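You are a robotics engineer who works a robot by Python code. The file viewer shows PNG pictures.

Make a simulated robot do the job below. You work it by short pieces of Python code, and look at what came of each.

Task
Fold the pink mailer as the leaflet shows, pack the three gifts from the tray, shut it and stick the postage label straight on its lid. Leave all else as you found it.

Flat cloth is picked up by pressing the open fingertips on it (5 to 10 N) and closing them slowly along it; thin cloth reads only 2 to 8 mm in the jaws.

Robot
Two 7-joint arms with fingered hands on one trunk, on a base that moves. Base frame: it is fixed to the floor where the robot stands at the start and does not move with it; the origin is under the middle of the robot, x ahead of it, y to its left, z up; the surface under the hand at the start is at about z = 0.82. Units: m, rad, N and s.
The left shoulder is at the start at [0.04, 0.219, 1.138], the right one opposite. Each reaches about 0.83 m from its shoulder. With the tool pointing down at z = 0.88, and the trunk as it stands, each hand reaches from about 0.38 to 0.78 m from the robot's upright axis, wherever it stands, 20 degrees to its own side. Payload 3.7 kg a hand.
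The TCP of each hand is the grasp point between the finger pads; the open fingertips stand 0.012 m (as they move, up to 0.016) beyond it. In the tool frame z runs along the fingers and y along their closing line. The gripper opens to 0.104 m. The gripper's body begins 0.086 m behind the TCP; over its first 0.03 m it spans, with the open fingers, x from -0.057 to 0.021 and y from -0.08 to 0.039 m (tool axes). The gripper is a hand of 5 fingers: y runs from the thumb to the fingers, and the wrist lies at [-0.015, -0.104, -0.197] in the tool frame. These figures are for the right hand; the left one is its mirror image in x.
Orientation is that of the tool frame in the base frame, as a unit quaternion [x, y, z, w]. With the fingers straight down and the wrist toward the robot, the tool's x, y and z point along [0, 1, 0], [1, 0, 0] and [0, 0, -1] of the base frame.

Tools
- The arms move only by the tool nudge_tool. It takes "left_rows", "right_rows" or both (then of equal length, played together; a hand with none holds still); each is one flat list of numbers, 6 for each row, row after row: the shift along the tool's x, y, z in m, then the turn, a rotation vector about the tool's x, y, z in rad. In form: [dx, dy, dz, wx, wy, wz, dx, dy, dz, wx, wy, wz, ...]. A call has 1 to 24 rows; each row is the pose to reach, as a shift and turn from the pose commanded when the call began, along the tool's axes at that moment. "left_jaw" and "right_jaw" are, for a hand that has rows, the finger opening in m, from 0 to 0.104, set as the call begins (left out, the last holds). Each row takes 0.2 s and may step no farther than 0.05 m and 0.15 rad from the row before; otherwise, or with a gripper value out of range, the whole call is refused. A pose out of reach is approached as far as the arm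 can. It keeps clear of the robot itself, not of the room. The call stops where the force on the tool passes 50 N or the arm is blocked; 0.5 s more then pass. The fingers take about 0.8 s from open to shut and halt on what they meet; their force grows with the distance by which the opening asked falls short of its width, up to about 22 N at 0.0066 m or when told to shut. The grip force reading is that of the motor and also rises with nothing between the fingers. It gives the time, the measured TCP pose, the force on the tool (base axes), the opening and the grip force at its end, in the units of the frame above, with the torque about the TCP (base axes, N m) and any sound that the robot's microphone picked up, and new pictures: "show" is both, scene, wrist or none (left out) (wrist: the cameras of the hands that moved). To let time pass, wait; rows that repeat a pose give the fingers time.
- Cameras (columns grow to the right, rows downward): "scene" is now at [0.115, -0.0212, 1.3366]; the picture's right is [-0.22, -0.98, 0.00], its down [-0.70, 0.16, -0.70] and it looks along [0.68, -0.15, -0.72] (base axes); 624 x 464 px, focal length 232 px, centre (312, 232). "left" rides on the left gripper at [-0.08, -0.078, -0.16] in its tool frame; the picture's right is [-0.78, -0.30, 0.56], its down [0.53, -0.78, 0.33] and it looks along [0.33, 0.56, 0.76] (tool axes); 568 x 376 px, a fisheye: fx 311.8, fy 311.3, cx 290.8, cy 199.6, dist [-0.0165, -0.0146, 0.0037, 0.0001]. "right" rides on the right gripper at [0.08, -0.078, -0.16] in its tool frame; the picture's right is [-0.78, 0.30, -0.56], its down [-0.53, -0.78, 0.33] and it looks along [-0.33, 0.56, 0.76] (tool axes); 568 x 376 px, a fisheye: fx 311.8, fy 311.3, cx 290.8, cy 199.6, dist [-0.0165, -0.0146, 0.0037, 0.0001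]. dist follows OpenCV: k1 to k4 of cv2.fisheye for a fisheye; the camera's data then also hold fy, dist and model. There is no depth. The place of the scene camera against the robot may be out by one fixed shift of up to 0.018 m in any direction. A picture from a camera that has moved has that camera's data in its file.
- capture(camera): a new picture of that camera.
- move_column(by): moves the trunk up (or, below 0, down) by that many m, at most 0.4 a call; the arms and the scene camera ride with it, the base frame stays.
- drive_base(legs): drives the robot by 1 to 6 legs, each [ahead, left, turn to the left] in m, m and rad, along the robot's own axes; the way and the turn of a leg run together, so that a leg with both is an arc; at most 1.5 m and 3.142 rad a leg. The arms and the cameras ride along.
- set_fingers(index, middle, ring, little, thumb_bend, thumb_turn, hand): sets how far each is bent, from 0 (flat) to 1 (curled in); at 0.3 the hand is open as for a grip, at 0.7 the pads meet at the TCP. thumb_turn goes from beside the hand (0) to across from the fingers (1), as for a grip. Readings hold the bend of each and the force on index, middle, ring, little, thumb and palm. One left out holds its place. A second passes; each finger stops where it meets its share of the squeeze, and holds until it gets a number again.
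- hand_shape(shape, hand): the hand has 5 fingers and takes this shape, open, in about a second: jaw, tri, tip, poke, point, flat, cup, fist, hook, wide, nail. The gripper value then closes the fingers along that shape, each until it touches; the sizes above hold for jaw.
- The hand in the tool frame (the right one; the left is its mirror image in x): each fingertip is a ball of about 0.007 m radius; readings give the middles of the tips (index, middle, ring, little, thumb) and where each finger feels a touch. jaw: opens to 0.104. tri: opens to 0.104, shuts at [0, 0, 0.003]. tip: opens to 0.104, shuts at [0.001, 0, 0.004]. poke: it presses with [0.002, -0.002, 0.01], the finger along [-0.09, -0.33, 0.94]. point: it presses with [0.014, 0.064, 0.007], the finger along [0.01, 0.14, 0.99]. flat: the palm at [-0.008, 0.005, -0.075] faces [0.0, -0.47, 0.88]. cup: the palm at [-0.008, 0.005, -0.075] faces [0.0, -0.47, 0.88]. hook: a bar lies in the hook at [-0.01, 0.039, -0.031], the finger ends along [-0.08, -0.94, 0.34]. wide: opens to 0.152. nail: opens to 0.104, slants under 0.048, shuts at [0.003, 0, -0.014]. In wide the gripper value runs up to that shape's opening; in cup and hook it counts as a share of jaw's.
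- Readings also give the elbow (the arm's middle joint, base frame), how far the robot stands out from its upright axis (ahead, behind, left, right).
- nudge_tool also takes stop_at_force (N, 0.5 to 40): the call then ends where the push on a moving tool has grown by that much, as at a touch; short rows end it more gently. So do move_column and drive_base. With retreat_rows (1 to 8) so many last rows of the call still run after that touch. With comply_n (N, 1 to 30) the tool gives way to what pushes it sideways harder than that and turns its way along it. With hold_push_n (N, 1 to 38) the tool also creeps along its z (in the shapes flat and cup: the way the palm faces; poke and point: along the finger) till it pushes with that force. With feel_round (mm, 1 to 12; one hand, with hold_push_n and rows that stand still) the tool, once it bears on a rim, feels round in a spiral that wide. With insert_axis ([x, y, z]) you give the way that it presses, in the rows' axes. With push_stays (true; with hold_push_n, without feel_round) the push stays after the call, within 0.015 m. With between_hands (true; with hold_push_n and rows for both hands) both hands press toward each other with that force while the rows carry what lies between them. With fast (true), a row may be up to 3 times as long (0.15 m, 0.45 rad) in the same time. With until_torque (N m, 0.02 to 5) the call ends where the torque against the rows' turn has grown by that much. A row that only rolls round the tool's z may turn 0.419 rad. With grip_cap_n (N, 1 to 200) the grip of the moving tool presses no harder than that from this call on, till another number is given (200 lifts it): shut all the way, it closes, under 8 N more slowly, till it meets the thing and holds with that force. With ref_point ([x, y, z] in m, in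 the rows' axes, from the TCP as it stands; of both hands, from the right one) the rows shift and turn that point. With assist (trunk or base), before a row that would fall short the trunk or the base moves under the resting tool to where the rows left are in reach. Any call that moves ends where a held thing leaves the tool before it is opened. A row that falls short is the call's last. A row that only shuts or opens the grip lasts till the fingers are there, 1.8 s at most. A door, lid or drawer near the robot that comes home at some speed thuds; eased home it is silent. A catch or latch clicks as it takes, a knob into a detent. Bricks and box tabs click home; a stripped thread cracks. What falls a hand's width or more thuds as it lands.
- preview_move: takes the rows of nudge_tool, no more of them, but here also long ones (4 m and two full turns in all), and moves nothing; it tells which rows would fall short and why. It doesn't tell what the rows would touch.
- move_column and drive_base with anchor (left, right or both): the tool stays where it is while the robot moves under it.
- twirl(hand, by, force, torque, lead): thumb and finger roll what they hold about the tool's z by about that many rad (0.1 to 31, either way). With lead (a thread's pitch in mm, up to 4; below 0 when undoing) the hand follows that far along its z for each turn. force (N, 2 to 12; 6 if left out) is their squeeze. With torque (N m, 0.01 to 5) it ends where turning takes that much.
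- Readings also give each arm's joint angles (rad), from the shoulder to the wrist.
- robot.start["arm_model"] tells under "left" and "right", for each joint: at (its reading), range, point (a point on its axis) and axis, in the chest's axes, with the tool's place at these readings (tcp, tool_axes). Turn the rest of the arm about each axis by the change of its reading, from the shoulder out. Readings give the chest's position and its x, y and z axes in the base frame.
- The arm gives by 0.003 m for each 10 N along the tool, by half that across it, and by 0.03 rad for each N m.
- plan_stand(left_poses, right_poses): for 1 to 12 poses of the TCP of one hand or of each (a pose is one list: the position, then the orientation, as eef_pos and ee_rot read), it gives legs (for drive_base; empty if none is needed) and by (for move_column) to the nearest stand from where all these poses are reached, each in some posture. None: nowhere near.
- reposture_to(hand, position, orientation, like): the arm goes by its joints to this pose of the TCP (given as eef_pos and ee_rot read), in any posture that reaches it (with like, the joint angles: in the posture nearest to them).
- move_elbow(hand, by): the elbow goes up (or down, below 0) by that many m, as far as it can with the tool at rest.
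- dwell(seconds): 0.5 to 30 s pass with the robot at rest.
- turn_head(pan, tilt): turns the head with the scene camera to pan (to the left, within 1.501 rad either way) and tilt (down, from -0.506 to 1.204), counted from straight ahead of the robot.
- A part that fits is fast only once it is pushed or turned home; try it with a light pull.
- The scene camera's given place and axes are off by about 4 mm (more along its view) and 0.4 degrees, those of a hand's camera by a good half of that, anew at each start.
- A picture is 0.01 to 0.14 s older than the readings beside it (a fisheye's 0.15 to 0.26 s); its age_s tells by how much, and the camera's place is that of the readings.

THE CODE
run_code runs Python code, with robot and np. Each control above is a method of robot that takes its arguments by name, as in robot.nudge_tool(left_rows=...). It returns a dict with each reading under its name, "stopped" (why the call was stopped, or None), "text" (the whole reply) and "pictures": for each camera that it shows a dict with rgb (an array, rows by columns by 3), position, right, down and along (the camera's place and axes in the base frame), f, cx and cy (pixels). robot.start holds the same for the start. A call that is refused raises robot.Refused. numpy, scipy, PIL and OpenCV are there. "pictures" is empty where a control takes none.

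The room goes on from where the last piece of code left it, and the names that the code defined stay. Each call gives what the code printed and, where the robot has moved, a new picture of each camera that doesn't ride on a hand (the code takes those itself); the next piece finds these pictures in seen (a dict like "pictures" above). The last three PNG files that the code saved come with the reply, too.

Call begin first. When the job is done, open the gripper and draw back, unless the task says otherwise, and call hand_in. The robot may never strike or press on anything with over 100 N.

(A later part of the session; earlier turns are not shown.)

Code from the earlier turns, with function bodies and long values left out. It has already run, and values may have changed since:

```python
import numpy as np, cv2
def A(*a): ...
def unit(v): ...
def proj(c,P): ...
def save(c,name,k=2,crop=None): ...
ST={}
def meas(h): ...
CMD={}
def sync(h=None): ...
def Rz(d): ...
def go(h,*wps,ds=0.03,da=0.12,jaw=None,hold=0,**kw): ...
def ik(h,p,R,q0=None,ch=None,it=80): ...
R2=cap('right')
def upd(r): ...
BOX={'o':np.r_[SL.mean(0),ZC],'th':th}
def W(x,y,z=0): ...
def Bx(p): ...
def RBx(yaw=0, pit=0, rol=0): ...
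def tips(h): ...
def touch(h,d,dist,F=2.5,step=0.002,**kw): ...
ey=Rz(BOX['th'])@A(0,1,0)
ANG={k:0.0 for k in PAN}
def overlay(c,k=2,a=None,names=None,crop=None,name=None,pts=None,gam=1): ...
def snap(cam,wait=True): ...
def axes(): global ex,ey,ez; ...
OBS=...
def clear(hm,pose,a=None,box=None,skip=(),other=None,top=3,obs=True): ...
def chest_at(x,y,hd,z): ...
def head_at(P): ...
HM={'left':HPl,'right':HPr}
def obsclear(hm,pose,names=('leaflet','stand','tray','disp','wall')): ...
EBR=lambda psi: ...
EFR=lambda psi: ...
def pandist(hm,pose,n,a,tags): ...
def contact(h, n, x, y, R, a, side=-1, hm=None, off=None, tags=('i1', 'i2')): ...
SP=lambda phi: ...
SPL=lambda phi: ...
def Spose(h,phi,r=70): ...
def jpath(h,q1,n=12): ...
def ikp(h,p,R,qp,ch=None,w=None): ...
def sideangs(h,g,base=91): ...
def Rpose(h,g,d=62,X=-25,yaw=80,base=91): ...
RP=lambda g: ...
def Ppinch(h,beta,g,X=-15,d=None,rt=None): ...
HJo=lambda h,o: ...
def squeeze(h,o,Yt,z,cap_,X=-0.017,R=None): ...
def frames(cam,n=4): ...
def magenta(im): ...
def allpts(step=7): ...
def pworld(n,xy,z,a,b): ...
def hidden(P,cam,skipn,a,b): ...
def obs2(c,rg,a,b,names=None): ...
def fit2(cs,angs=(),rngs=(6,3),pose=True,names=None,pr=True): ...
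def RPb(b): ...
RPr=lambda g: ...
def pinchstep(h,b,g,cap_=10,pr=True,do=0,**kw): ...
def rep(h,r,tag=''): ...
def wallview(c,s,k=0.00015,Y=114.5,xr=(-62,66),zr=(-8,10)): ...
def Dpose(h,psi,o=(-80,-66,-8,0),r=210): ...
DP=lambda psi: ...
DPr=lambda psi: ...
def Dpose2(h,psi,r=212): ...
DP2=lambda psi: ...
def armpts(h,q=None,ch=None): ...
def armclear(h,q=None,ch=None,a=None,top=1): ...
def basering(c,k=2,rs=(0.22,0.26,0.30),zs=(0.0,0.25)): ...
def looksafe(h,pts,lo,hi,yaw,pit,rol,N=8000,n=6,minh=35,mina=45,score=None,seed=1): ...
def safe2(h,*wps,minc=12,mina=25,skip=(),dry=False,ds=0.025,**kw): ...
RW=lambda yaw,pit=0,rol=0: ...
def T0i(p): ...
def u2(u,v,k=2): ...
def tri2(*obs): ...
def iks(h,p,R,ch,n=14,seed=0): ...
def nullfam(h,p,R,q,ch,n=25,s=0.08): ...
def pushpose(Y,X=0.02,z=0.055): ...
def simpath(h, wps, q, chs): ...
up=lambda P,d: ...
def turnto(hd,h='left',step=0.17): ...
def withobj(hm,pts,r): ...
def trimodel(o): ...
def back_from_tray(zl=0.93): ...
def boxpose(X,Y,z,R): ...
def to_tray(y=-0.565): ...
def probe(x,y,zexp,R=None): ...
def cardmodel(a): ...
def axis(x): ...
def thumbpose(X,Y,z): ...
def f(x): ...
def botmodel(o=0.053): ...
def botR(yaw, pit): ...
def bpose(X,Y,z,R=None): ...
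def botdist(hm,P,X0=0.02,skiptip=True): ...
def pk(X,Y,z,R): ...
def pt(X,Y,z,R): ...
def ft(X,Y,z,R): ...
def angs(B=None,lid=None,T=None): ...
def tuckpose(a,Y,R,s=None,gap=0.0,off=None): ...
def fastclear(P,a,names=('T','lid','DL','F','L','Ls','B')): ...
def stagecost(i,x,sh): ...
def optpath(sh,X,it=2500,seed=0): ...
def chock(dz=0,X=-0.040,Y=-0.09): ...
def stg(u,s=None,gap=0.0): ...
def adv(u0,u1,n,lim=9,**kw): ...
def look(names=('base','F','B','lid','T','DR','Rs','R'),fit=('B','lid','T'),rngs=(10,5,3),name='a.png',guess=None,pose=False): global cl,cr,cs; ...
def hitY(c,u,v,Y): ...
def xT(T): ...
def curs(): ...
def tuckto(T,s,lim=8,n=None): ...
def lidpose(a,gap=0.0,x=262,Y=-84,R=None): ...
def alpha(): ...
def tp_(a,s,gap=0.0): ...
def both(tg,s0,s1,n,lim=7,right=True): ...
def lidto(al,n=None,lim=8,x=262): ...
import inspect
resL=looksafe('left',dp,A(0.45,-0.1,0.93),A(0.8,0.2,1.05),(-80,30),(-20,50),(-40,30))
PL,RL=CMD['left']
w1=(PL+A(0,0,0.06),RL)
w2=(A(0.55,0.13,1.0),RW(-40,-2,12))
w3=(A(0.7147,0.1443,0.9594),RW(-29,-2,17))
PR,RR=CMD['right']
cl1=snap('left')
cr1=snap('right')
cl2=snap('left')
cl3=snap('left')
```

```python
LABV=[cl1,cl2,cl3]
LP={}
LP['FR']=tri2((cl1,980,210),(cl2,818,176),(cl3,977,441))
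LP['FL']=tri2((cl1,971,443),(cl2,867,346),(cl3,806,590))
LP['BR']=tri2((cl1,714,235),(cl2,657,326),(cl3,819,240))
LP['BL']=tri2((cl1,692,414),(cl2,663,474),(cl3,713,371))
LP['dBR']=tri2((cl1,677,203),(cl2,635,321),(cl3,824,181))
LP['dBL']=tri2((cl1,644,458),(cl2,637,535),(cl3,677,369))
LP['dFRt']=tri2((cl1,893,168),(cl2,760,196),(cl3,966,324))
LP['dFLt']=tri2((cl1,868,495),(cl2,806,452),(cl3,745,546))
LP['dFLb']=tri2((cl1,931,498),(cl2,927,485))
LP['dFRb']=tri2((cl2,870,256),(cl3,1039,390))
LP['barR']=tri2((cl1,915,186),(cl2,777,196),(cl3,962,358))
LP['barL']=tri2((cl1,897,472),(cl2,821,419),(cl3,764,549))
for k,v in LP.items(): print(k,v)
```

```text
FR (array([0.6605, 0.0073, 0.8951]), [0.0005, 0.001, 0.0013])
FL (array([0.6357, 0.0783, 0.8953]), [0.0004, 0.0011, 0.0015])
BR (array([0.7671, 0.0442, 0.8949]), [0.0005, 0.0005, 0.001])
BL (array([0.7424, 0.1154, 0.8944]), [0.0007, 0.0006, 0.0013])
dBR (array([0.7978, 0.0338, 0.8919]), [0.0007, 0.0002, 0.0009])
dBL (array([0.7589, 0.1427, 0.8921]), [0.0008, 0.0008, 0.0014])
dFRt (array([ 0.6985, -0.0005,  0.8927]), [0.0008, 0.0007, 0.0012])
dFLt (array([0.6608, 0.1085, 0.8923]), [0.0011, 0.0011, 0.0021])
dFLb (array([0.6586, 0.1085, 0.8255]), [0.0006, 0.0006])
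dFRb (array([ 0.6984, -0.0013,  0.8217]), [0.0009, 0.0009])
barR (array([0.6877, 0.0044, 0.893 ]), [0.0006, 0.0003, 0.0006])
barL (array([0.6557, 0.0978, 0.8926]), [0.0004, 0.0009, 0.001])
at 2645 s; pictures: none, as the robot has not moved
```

```python
LB={k:v[0] for k,v in LP.items()}
lu=unit((LB['BR']+LB['BL'])-(LB['FR']+LB['FL'])); lu[2]=0; lu=unit(lu); lv=np.cross(A(0,0,1),lu)
LF0=(LB['FR']+LB['FL'])/2
print('label dir',np.degrees(np.arctan2(lu[1],lu[0])),LF0)
dc=(LB['dBR']+LB['dBL']+LB['dFRt']+LB['dFLt'])/4
print('disp centre',dc,[(round((LB[k]-LF0)@lu,4),round((LB[k]-LF0)@lv,4)) for k in LB])
Rd=np.column_stack([lu,lv,A(0,0,1)])
OBS['disp']=(A(dc[0],dc[1],0.82),Rd,A(0.055,0.059,0.075))
print(OBS['tray'],OBS['table'])
safe2('right',(A(0.40,-0.40,1.02),RW(50,-5,0)),(A(0.30,-0.55,1.02),RW(10,-10,0)),dry=True)
safe2('left',(A(0.60,0.14,1.0),RW(0,-5,5)),(A(0.49,0.17,0.99),RW(0,0,-10)),dry=True)
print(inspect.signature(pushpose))
```

```text
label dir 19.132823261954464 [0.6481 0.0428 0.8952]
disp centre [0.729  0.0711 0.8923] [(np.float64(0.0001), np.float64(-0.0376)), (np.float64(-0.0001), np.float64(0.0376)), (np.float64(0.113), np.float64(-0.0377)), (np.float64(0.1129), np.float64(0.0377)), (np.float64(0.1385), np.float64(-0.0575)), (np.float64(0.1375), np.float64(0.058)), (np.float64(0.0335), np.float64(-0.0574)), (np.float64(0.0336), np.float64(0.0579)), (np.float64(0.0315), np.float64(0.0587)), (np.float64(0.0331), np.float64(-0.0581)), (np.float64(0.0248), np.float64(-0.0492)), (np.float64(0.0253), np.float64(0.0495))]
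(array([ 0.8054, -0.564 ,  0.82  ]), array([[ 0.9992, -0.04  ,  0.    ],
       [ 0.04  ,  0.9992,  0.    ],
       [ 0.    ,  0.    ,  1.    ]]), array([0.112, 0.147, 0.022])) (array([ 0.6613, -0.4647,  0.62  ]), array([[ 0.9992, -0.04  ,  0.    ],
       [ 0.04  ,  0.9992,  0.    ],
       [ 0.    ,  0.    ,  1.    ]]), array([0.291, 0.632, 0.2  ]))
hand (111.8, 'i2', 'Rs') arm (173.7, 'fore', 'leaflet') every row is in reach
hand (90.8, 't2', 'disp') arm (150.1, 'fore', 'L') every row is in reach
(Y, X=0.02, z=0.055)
at 2645 s; pictures: scene
```

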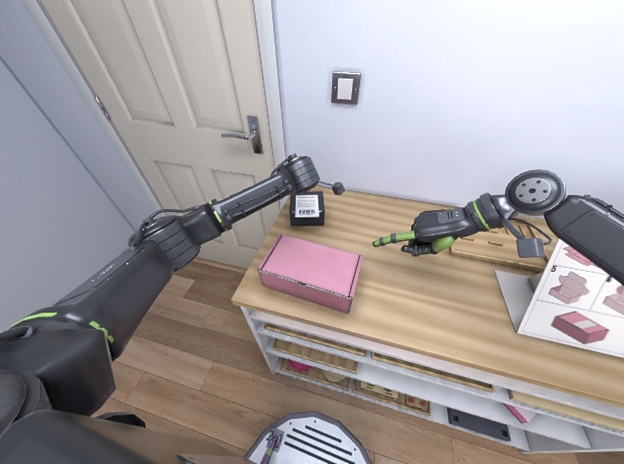

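```python
safe2('right',(A(0.40,-0.40,1.02),RW(50,-5,0)),(A(0.30,-0.55,1.02),RW(10,-10,0)))
safe2('left',(A(0.60,0.14,1.0),RW(0,-5,5)),(A(0.49,0.17,0.99),RW(0,0,-10)))
r=robot.hand_shape(shape='jaw',hand='left'); upd(r)
go('left',CMD['left'],jaw=0.06,hold=3,grip_cap_n=200)
HM['left']=HJo('left',0.06)
print(tips('left') if False else ST['left_fingertips'])
def pushL(Y,X=0.017,z=0.055):
    R=RBx(4,0,-22)
    return (W(X,Y,z),R)
axes()
for Y in (0.16,0.14,0.128):
    print(Y,clear(HM['left'],pushL(Y)))
```

```text
ok hand (111.8, 'i2', 'Rs') arm planned (173.7, 'fore', 'leaflet') now (371.4, 'fore', 'leaflet')
ok hand (90.8, 't2', 'disp') arm planned (150.3, 'fore', 'L') now (256.3, 'fore', 'L')
L p=[0.4888 0.1688 0.9908] err=[-0.4 -0.6 -0.3] ang=0.002 F=[0.4, 0.5, 0.0] T=[-0.01, 0.0, -0.01] open=0.0600 ff=[0.0, 0.1, 0.0, 0.0, 0.1, 0.0] meanF=[-0.05, -0.01, 0.02]
[[-0.006, 0.0368, 0.0042], [0.0104, 0.0372, 0.0039], [0.0273, 0.0373, -0.0002], [0.0429, 0.0384, -0.0118], [0.0003, -0.0367, 0.0028]]
0.16 [(23.8, 't3', 'L'), (27.9, 'i2', 'BL'), (28.1, 't3', 'FL')]
0.14 [(3.8, 't3', 'L'), (7.9, 'i2', 'BL'), (8.2, 't3', 'FL')]
0.128 [(-8.2, 't3', 'L'), (-4.1, 'i2', 'BL'), (-3.8, 't3', 'FL')]
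at 2661 s; pictures: scene
```

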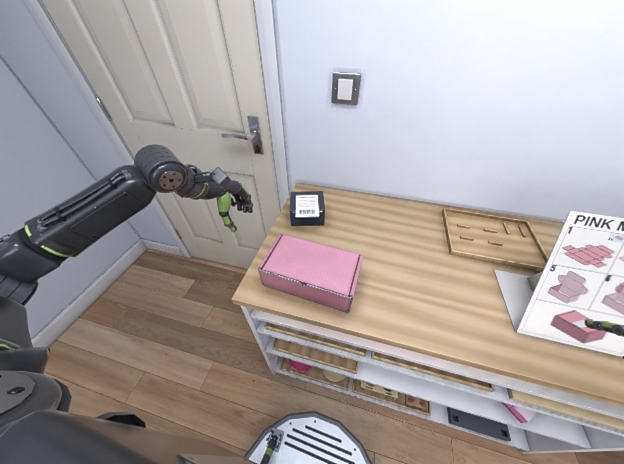

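```python
Pp,Rp=pushL(0.16)
ft_=np.array(ST['left_fingertips'])
for i,rr in((0,0.007),(4,0.008)):
    print(i,Bx(Pp+Rp@ft_[i]),rr)
safe2('left',up((Pp,Rp),0.06) if False else (Pp+A(0,0.005,0.06),Rp),(Pp,Rp))
r=touch('left',-ey,0.04,F=1.3,step=0.002)
print(Bx(meas('left')[0]))
cl=snap('left'); save(cl,'a.png')
```

```text
0 [0.0542 0.1554 0.0534] 0.007
4 [-0.0196  0.1567  0.0523] 0.008
ok hand (23.8, 't3', 'L') arm planned (141.5, 'fore', 'L') now (141.2, 'fore', 'L')
L p=[0.4948 0.1054 0.877 ] err=[ 1.5 16.   1.4] ang=0.002 F=[0.3, -0.2, -0.2] T=[-0.01, -0.01, 0.0] open=0.0606 ff=[0.0, 0.0, 0.0, 0.0, 0.3, 0.0]
  >> ['stopped in row 14 (left hand): FORCEhe tool got']
[0.0167 0.1357 0.055 ]
at 2667 s; pictures: scene, a.png
```

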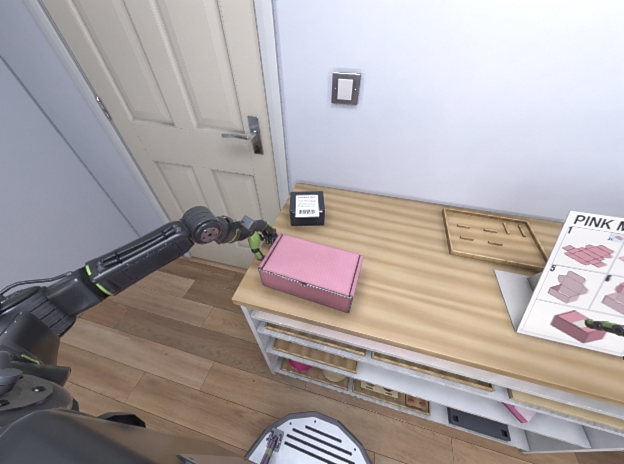

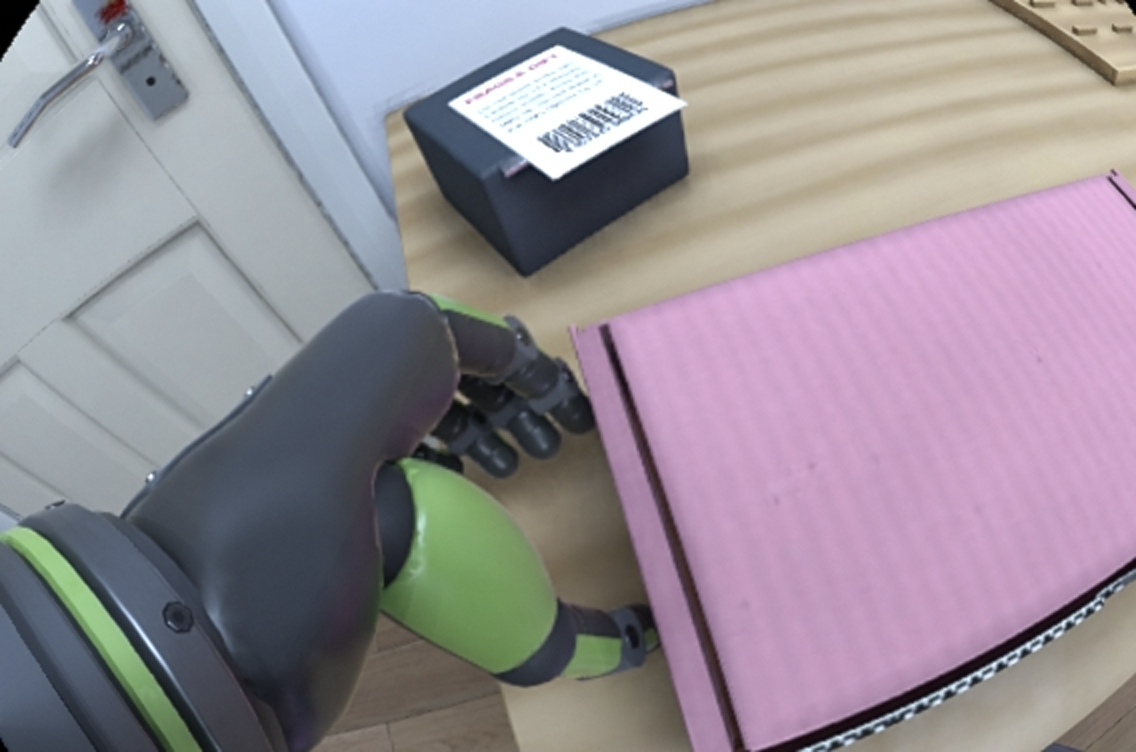

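```python
sync('left') if False else None
Pc,Rc=meas('left'); print(CMD['left'][0],Pc)
Rp2=Rz(2)@Rp if abs(Rz(2)[0,0]-np.cos(np.radians(2)))<1e-6 else Rz(np.radians(2))@Rp
print(Rz(2))
Pend=Pc+A(0.0,-0.245,0)
safe2('left',(Pend,Rp2),dry=True,skip=[('',n) for n in ANG])
```

```text
[0.4948 0.1054 0.877 ] [0.4969 0.1048 0.8759]
[[ 0.9994 -0.0349  0.    ]
 [ 0.0349  0.9994  0.    ]
 [ 0.      0.      1.    ]]
hand (38.8, 'r2', 'table') arm (85.8, 'fore', 'F') every row is in reach
at 2667 s; pictures: scene
```

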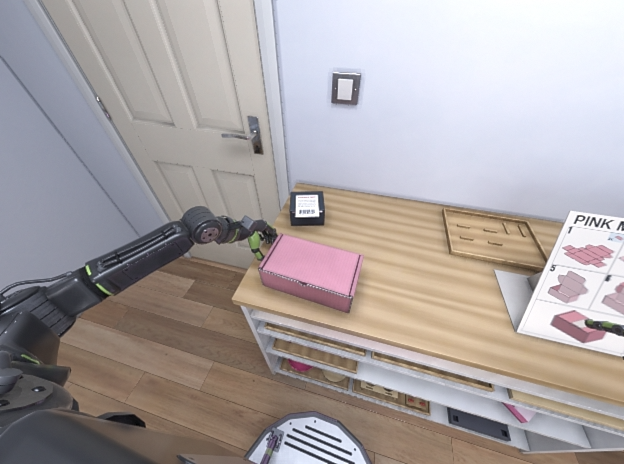

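```python
P0p=CMD['left'][0].copy()
go('left',(P0p+A(0,-0.08,0),Rp2),ds=0.005,stop_at_force=8)
cl=snap('left'); save(cl,'a.png')
```

```text
L p=[0.4956 0.0251 0.8763] err=[ 0.8 -0.3 -0.7] ang=0.006 F=[0.4, 2.0, 0.1] T=[0.04, -0.06, 0.01] open=0.0589 ff=[1.3, 0.0, 0.0, 0.0, 0.8, 0.1]
  >> ['left: [[-0.0111, 0.0387, 0.0101], -, -, -, [-0.0075, -0.038, 0.0062]]']
at 2671 s; pictures: scene, a.png
```

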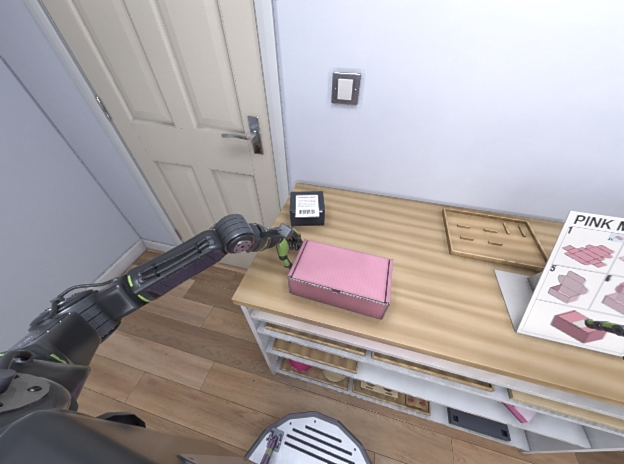

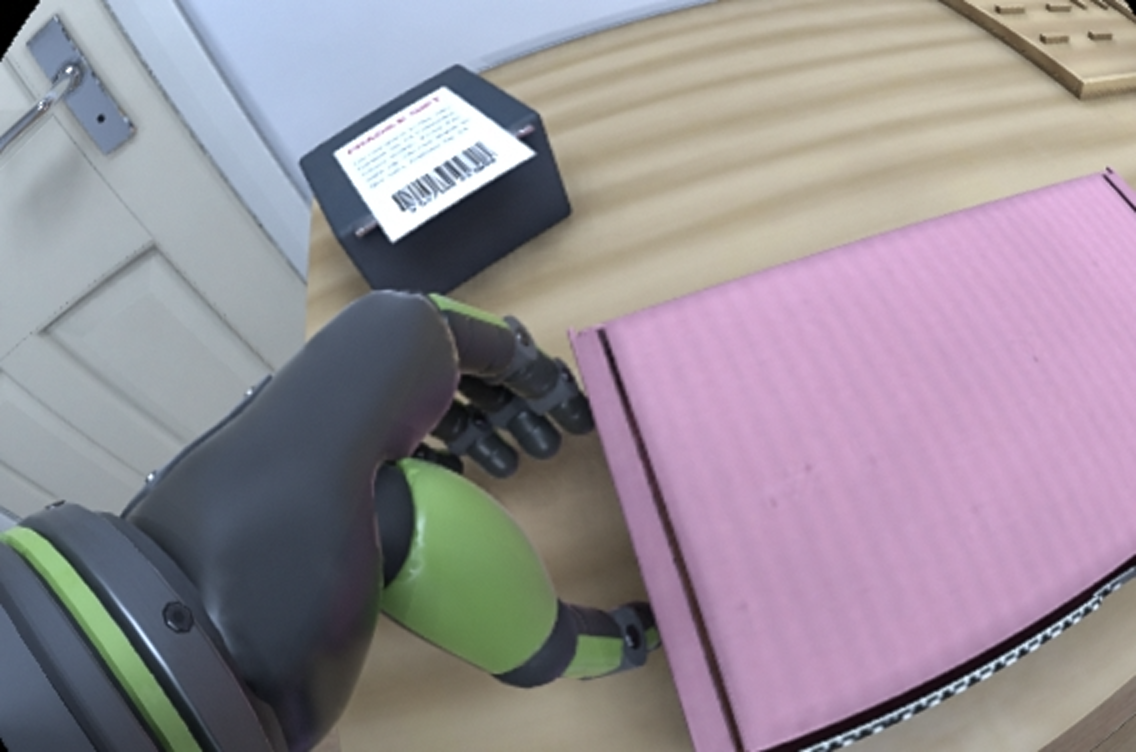

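```python
Rp3=Rz(1.5)@Rp2
go('left',(P0p+A(0.003,-0.16,0),Rp3),ds=0.006,stop_at_force=8)
go('left',(P0p+A(0.006,-0.245,0),Rp3),ds=0.006,stop_at_force=8)
go('left',(P0p+A(0.006,-0.22,0.01),Rp3),(P0p+A(0.0,-0.19,0.07),Rp3),ds=0.015)
BOX['o']=BOX['o']+A(0.006,-0.245,0); BOX['th']=1.3; axes()
head_at(A(0.56,-0.15,0.88))
cs=snap('scene'); cl=snap('left')
overlay(cs,k=4,crop=(200,120,480,360),name='a.png'); overlay(cl,name='b.png')
```

```text
L p=[ 0.4983 -0.0537  0.8751] err=[ 0.5  0.9 -1.9] ang=0.007 F=[-0.1, 1.7, 0.4] T=[0.02, -0.01, -0.06] open=0.0568 ff=[0.4, 0.1, 0.1, 0.0, 1.4, 0.0]
  >> ['left: [[-0.0121, 0.0356, 0.0061], -, -, -, [-0.0043, -0.0378, 0.0073]]']
L p=[ 0.5011 -0.1407  0.8759] err=[ 0.3 -1.1 -1.1] ang=0.009 F=[-0.5, 2.1, -0.1] T=[0.02, -0.01, 0.02] open=0.0573 ff=[0.8, 0.1, 0.0, 0.0, 1.0, 0.1]
  >> ['left: [[-0.0115, 0.0375, 0.0078], -, -, -, [-0.0054, -0.0385, 0.0067]]']
L p=[ 0.4963 -0.0852  0.9448] err=[ 1.5 -0.6 -2.2] ang=0.009 F=[0.4, -0.3, 0.1] T=[0.03, -0.02, -0.02] open=0.0588 ff=[0.0, 0.0, 0.0, 0.0, 0.1, 0.1]
at 2683 s; pictures: scene, a.png, b.png
```

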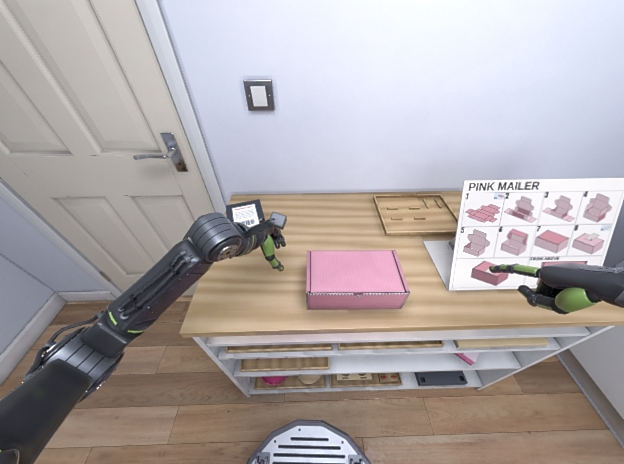

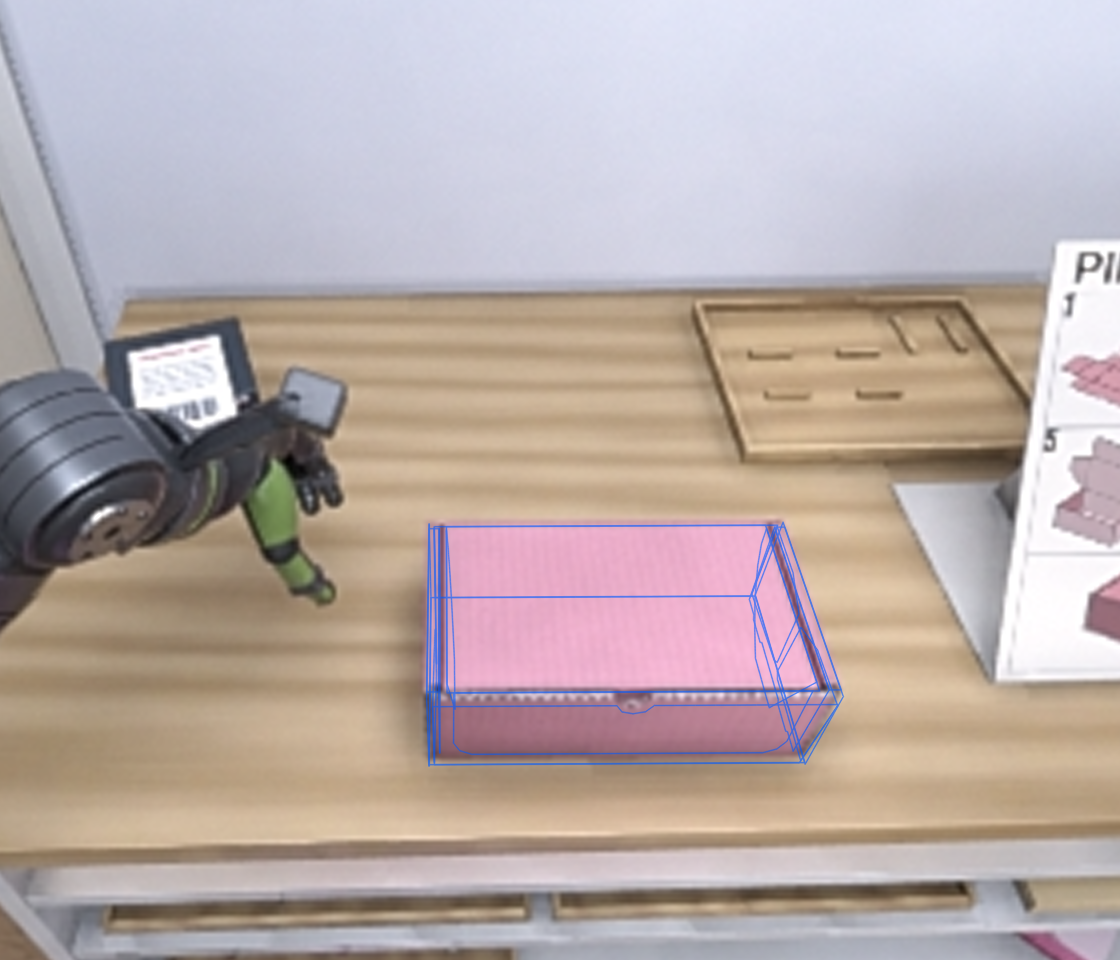

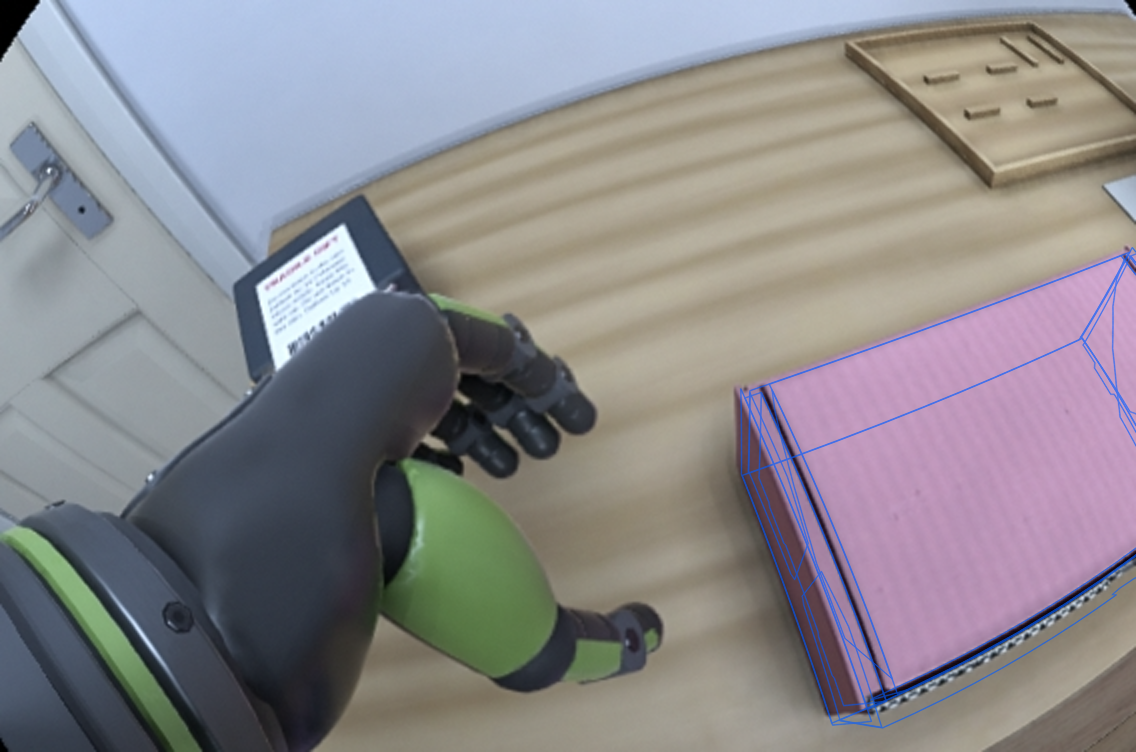

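```python
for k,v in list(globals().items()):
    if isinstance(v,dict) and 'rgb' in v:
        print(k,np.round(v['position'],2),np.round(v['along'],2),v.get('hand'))
import os
print([f for f in os.listdir('.') if f.endswith('.png')])
```

```text
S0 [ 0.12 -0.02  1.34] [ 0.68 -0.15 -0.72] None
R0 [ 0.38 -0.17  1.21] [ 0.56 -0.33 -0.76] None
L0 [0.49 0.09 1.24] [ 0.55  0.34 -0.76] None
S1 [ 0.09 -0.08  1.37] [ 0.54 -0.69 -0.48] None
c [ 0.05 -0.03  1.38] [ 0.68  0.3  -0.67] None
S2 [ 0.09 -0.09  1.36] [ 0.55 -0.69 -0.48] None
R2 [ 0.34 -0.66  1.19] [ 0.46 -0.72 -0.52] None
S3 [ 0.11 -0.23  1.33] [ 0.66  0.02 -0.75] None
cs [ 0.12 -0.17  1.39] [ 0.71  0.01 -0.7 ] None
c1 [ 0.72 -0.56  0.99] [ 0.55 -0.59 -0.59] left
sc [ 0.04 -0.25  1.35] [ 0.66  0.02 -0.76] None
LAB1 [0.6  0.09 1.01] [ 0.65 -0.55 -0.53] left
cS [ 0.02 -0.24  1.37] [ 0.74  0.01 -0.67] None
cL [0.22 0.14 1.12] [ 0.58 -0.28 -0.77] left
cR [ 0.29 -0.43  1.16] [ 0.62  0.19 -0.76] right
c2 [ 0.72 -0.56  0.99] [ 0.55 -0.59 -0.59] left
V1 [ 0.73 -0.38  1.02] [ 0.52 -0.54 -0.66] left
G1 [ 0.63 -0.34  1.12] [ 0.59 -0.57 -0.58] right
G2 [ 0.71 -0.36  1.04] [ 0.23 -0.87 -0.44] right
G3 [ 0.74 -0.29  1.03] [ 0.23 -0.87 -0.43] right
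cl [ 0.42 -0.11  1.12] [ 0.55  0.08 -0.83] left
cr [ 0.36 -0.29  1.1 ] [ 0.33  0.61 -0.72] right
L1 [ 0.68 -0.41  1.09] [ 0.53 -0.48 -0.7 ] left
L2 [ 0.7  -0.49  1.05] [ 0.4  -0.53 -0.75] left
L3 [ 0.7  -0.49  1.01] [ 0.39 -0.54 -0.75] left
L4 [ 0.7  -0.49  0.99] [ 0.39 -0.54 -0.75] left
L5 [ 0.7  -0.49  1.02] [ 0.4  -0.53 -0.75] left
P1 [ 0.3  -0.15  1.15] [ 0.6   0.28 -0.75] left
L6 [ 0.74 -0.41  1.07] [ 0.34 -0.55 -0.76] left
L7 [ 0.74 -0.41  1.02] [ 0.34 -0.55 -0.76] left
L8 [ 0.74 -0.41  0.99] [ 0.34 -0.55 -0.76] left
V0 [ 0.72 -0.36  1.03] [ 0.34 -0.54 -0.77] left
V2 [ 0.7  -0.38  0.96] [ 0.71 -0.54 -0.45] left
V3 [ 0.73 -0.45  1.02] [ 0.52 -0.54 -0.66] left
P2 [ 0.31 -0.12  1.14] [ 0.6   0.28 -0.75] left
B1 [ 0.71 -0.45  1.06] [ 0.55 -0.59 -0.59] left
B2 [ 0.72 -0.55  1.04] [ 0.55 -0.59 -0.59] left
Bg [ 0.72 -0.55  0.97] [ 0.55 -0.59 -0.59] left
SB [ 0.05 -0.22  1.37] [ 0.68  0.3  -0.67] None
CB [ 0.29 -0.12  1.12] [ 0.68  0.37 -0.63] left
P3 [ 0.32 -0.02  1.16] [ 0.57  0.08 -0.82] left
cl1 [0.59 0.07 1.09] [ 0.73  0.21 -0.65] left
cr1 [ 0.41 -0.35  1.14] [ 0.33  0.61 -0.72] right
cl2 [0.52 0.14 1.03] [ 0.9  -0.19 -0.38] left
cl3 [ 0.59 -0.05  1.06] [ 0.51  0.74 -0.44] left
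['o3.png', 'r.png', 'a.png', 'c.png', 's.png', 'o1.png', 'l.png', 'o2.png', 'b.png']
at 2683 s; pictures: none, as the robot has not moved
```

```python
save(R2,'a.png',k=2)
print(OBS['leaflet'])
lp=[A(0.485,-0.55,0.83),A(0.50,-0.96,0.83),A(0.57,-0.55,0.97),A(0.585,-0.96,0.97)]
resLf=looksafe('right',lp,A(0.25,-0.75,0.92),A(0.55,-0.4,1.15),(-70,40),(-10,70),(-40,40))
```

```text
(array([ 0.5628, -0.7539,  0.951 ]), array([[ 0.8565, -0.04  ,  0.5146],
       [ 0.0343,  0.9992,  0.0206],
       [-0.515 ,  0.    ,  0.8572]]), array([0.004, 0.215, 0.155]))
0.282 [ 0.406  -0.7372  0.9381] [-20.  16.  36.] [ 1.37  1.55 -1.68  1.11  2.35 -0.98 -0.09] [ 0.371  -0.7534  1.1299] (38.0, 'i2', 'leaflet') (253.7, 'fore', 'leaflet')
0.315 [ 0.4489 -0.7002  1.0167] [-34.  35.  26.] [ 1.42  1.31 -1.29  1.    1.79 -1.49  0.54] [ 0.4824 -0.7213  1.2083] (35.5, 'i2', 'leaflet') (222.2, 'fore', 'leaflet')
0.321 [ 0.3698 -0.7387  0.9995] [-21.  33.  23.] [ 1.37  1.47 -1.32  1.07  1.86 -1.52  0.19] [ 0.4035 -0.7404  1.1922] (87.1, 'i2', 'leaflet') (267.6, 'fore', 'leaflet')
0.323 [ 0.4104 -0.6501  0.9725] [-35.  19.  10.] [ 1.34  1.55 -1.37  1.71  1.44 -1.21  0.88] [ 0.4254 -0.5988  1.1607] (51.5, 'i2', 'leaflet') (247.3, 'fore', 'leaflet')
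0.332 [ 0.4698 -0.6039  0.9733] [-68.  11.  -3.] [ 1.35  1.18 -1.32  1.68  1.04 -1.7   1.6 ] [ 0.5333 -0.5273  1.1417] (37.4, 'i2', 'leaflet') (168.0, 'fore', 'leaflet')
0.334 [ 0.3919 -0.7384  1.0545] [-45.  32. -10.] [ 1.46  1.28 -1.14  1.17  1.23 -1.87  0.5 ] [ 0.4759 -0.6704  1.2176] (106.2, 'i2', 'leaflet') (243.4, 'fore', 'leaflet')
at 2683 s; pictures: a.png
```

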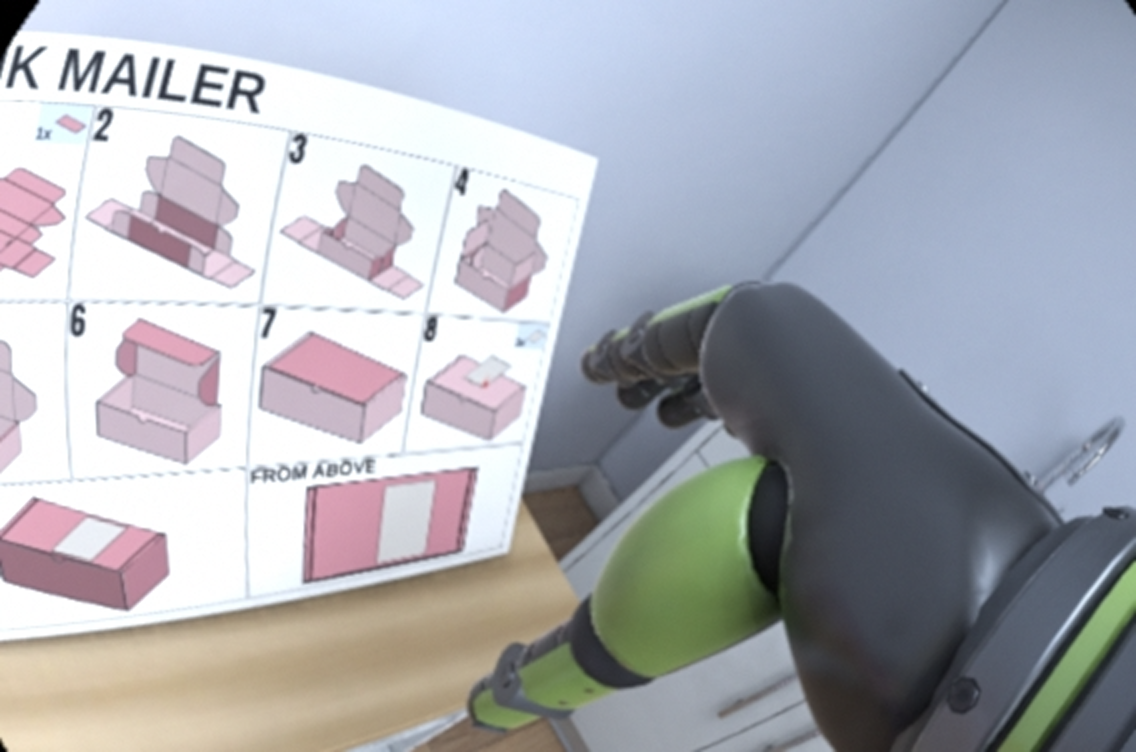

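```python
lo_,Rl_,hs_=OBS['leaflet']
def leafpt(a,b): return lo_+Rl_[:,1]*a+Rl_[:,2]*b
fp=[leafpt(a,b) for a in(-0.2,-0.02) for b in (-0.15,-0.06)]
resLf=looksafe('right',fp,A(0.25,-0.85,0.88),A(0.55,-0.5,1.15),(-70,40),(-30,70),(-40,40),minh=50,mina=80)
```

```text
0.234 [ 0.4079 -0.8453  0.8963] [-57.  -7. -16.] [ 1.24  1.42 -1.59  1.39  0.7  -1.12  1.25] [ 0.4588 -0.7003  1.0174] (58.0, 'i2', 'leaflet') (174.4, 'fore', 'leaflet')
0.273 [ 0.3546 -0.8432  0.9138] [-52. -27. -20.] [ 1.39  1.61 -1.95  1.77  0.15 -1.22  1.7 ] [ 0.3801 -0.6635  0.9868] (111.5, 't2', 'table') (186.3, 'fore', 'table')
0.277 [ 0.3815 -0.8335  0.9461] [-46.   3. -30.] [ 1.23  1.45 -1.41  1.47  0.77 -1.35  0.79] [ 0.4386 -0.6768  1.0484] (79.1, 'i2', 'leaflet') (197.4, 'fore', 'leaflet')
0.28 [ 0.403  -0.8315  0.9089] [-62.   4.  20.] [ 1.36  1.65 -1.73  1.39  1.3  -0.62  1.15] [ 0.3916 -0.7639  1.0921] (77.8, 'i2', 'leaflet') (244.4, 'fore', 'table')
0.283 [ 0.4212 -0.8083  0.9386] [-51. -12. -26.] [ 1.22  1.39 -1.5   1.57  0.52 -1.38  1.22] [ 0.4695 -0.6409  1.0278] (63.2, 'i2', 'leaflet') (167.8, 'fore', 'leaflet')
0.284 [ 0.4019 -0.8347  0.9626] [-54.  -5. -23.] [ 1.26  1.45 -1.41  1.49  0.7  -1.35  1.02] [ 0.4597 -0.6824  1.0709] (88.8, 'i2', 'leaflet') (199.0, 'fore', 'leaflet')
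at 2683 s; pictures: none, as the robot has not moved
```

```python
safe2('right',(A(0.31,-0.72,0.98),RW(-30,-8,-8)),(A(0.36,-0.83,0.93),RW(-55,-7,-16)),resLf[0],minc=40,mina=80)
LEAF=snap('right'); save(LEAF,'a.png')
import cv2
from PIL import Image
def rect(c,a0,a1,b0,b1,res=0.00025,dx=-0.004):
    aa=np.arange(a0,a1,-res); bb=np.arange(b1,b0,-res)
    G=lo_+Rl_[:,0]*dx+aa[None,:,None]*Rl_[:,1]+bb[:,None,None]*Rl_[:,2]
    uv=np.array(proj(c,G.reshape(-1,3)))
    if uv.shape[0]==2: uv=uv.T
    uv=uv.reshape(len(bb),len(aa),-1).astype(np.float32)
    return cv2.remap(c['rgb'],uv[...,0],uv[...,1],cv2.INTER_CUBIC)
im=rect(LEAF,0.02,-0.23,-0.165,0.02); Image.fromarray(im).save('b.png'); print(im.shape)
```

```text
ok hand (58.0, 'i2', 'leaflet') arm planned (174.4, 'fore', 'leaflet') now (176.3, 'fore', 'leaflet')
(740, 1000, 3)
at 2690 s; pictures: scene, a.png, b.png
```

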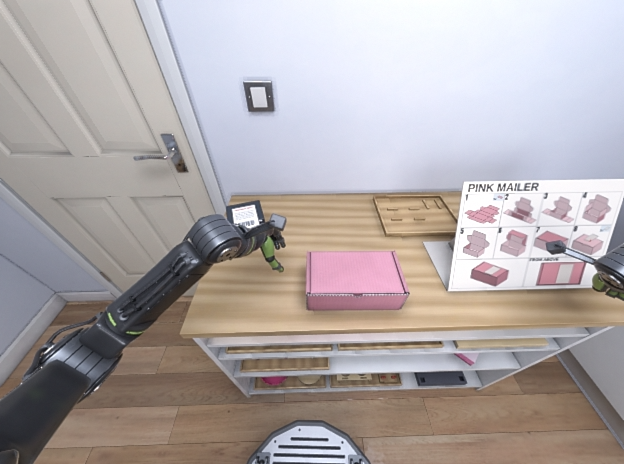

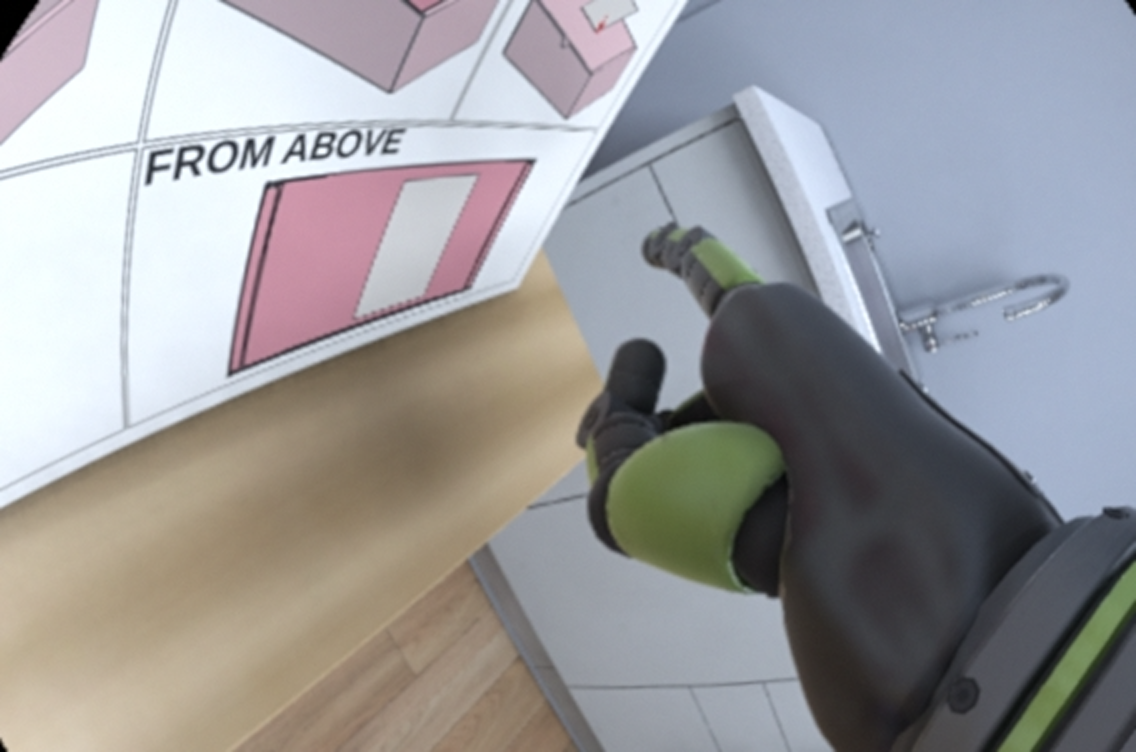

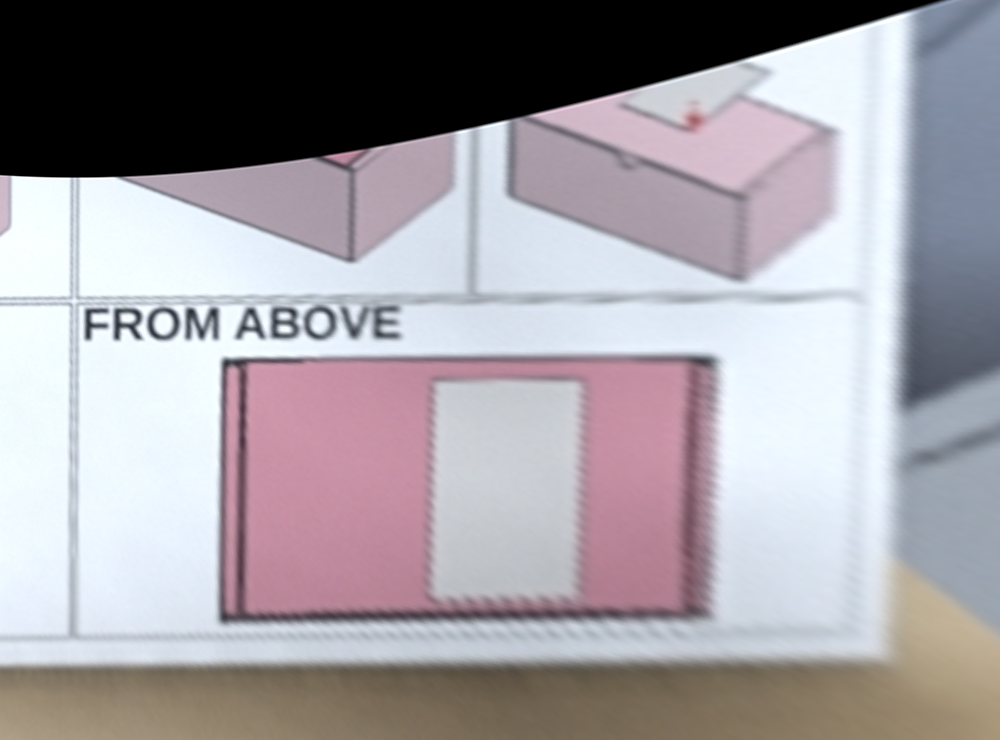

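```python
safe2('right',(A(0.36,-0.83,0.93),RW(-55,-7,-16)),(A(0.31,-0.72,0.98),RW(-30,-8,-8)),(A(0.30,-0.55,1.02),RW(10,0,0)),minc=40,mina=80)
r=robot.hand_shape(shape='tri',hand='right'); upd(r)
go('right',CMD['right'],jaw=0.03,hold=4)
print(ST['right_fingertips'],ST['right_bend'])
Rg=RW(19.1,62,0); Pg=LF0+lu*0.013+A(0,0,0.004)
ch=chest_at(0.05,0.0,0.1,1.15); print(ch)
print(ik('right',Pg,Rg,q0=np.array(ST['right_joint angles']),ch=ch))
print([j['range'] for j in robot.start['arm_model']['right']['joints']] if 'joints' in robot.start['arm_model']['right'] else robot.start['arm_model']['right'])
```

```text
ok hand (72.1, 'i2', 'leaflet') arm planned (193.6, 'fore', 'leaflet') now (372.8, 'fore', 'R')
R p=[ 0.3005 -0.5488  1.0208] err=[-0.   0.3  0.1] ang=0.006 F=[0.2, 0.0, 0.0] T=[0.02, -0.03, -0.02] open=0.0287 ff=[0.0, 0.0, 0.0, 0.1, 0.1, 0.0] meanF=[-0.03, -0.2, 0.13]
[[0.0092, 0.0222, 0.0035], [-0.0073, 0.0217, 0.0037], [-0.0256, -0.0064, -0.0557], [-0.0371, -0.0085, -0.0621], [0.0002, -0.0228, 0.0031]] [0.58, 0.59, 0.95, 0.96, 0.59, 1.0]
(array([0.053, 0.   , 1.15 ]), array([[ 0.995 , -0.0998,  0.    ],
       [ 0.0998,  0.995 ,  0.    ],
       [ 0.    ,  0.    ,  1.    ]]))
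(array([ 1.0166,  0.4417, -1.6542,  1.5782, -0.8709, -1.0905,  1.9987]), np.float64(5.27550199521198e-05))
{'at': [1.22138, 0.97651, -0.71942, 2.119, -2.02214, 1.775, -2.27469], 'range': [[-1.15192, 2.96706], [-0.40143, 2.56563], [-2.56563, 2.56563], [0.03491, 2.51327], [-2.86234, 2.86234], [-2.00713, 2.00713], [-3.00197, 3.00197]], 'point': [[0.0375, -0.1501, 0.0007], [0.0375, -0.2186, 0.0008], [0.0876, -0.2975, -0.0173], [0.2199, -0.4741, -0.0491], [0.2727, -0.4144, 0.004], [0.3488, -0.2657, 0.1124], [0.3821, -0.2658, 0.0686]], 'axis': [[0.0, -1.0, 0.0004], [-0.3403, -0.0004, -0.9403], [0.5264, -0.8287, -0.1902], [-0.3618, -0.4208, 0.8319], [0.3823, 0.7469, 0.5441], [-0.6073, 0.6469, -0.4612], [0.6044, -0.0006, -0.7967]], 'slides': [False, False, False, False, False, False, False], 'tcp': [0.4539, -0.2509, -0.0845], 'tool_axes': [[0.0, 1.0, -0.0007], [1.0, 0.0, 0.0033], [0.0033, -0.0007, -1.0]]}
at 2700 s; pictures: scene
```

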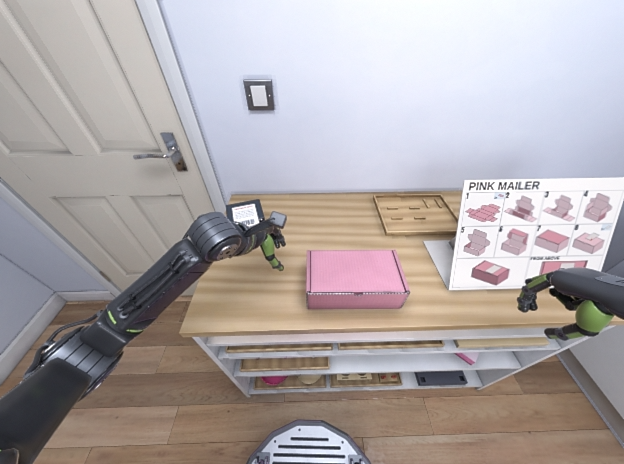

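```python
HM['right']=trimodel(0.03)
print(clear(HM['right'],(Pg,Rg),top=6))
print(ST['right_joint angles'])
for bx,by,hd,cz in [(0,-0.156,0,1.2),(0,-0.05,0,1.2),(-0.03,0.05,0,1.2),(-0.05,0.0,0.15,1.2),(-0.08,-0.05,0.0,1.15)]:
    ch=chest_at(bx,by,hd,cz)
    sols=iks('right',Pg,Rg,ch)
    print((bx,by,hd,cz),len(sols))
    for s in sols[:5]:
        q=s if isinstance(s,np.ndarray) else s[0]
        print('   ',np.round(q,2),armclear('right',q,ch))
```

```text
[(25.3, 't3', 'disp'), (31.9, 'cam1', 'L'), (32.7, 'cam1', 'Ls'), (36.2, 'cam1', 'BL'), (37.1, 't3', 'table'), (40.4, 'cam1', 'Li')]
[1.398, 2.007, -1.356, 2.391, 1.497, -0.929, 0.276]
(0, -0.156, 0, 1.2) 0
(0, -0.05, 0, 1.2) 13
    [ 0.96  0.04 -1.6   0.95 -1.09 -0.87  2.25] [(-2.8, 'fore', 'L')]
    [ 1.01  0.03 -1.73  0.95 -1.   -0.92  2.29] [(0.8, 'fore', 'L')]
    [ 0.69 -0.03 -1.03  0.95 -1.57 -0.58  2.14] [(-1.5, 'fore', 'L')]
    [ 0.91  0.04 -1.51  0.95 -1.17 -0.82  2.22] [(-4.7, 'fore', 'L')]
    [ 1.24 -0.07 -2.22  0.95 -0.62 -1.11  2.51] [(22.3, 'fore', 'Ls')]
(-0.03, 0.05, 0, 1.2) 13
    [ 0.93  0.25 -1.49  1.03 -1.27 -0.73  2.4 ] [(9.0, 'fore', 'L')]
    [ 0.89  0.25 -1.4   1.03 -1.33 -0.69  2.38] [(8.4, 'fore', 'L')]
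    [ 0.64  0.13 -0.84  1.02 -1.84 -0.4   2.39] [(19.0, 'fore', 'L')]
    [ 0.87  0.24 -1.35  1.02 -1.36 -0.67  2.37] [(8.4, 'fore', 'L')]
    [ 1.27  0.15 -2.23  1.03 -0.77 -1.06  2.65] [(31.6, 'fore', 'L')]
(-0.05, 0.0, 0.15, 1.2) 13
    [ 0.96  0.3  -1.54  1.01 -1.12 -0.83  2.34] [(4.4, 'fore', 'L')]
    [ 0.97  0.3  -1.55  1.01 -1.11 -0.84  2.35] [(4.7, 'fore', 'L')]
    [ 0.69  0.2  -0.93  1.01 -1.57 -0.54  2.24] [(5.7, 'fore', 'L')]
    [ 0.93  0.29 -1.46  1.01 -1.18 -0.8   2.32] [(2.9, 'fore', 'L')]
    [ 1.28  0.19 -2.24  1.01 -0.66 -1.1   2.61] [(29.6, 'fore', 'L')]
(-0.08, -0.05, 0.0, 1.15) 13
    [ 1.07 -0.14 -1.48  0.53 -1.28 -0.62  2.5 ] [(17.2, 'fore', 'L')]
    [ 1.1  -0.14 -1.56  0.53 -1.21 -0.64  2.51] [(17.5, 'fore', 'L')]
    [ 0.97 -0.17 -1.1   0.53 -1.66 -0.51  2.47] [(18.6, 'fore', 'L')]
    [ 1.05 -0.14 -1.38  0.53 -1.38 -0.59  2.48] [(17.1, 'fore', 'L')]
    [ 1.26 -0.19 -2.21  0.53 -0.66 -0.8   2.68] [(26.4, 'fore', 'L')]
at 2700 s; pictures: none, as the robot has not moved
```

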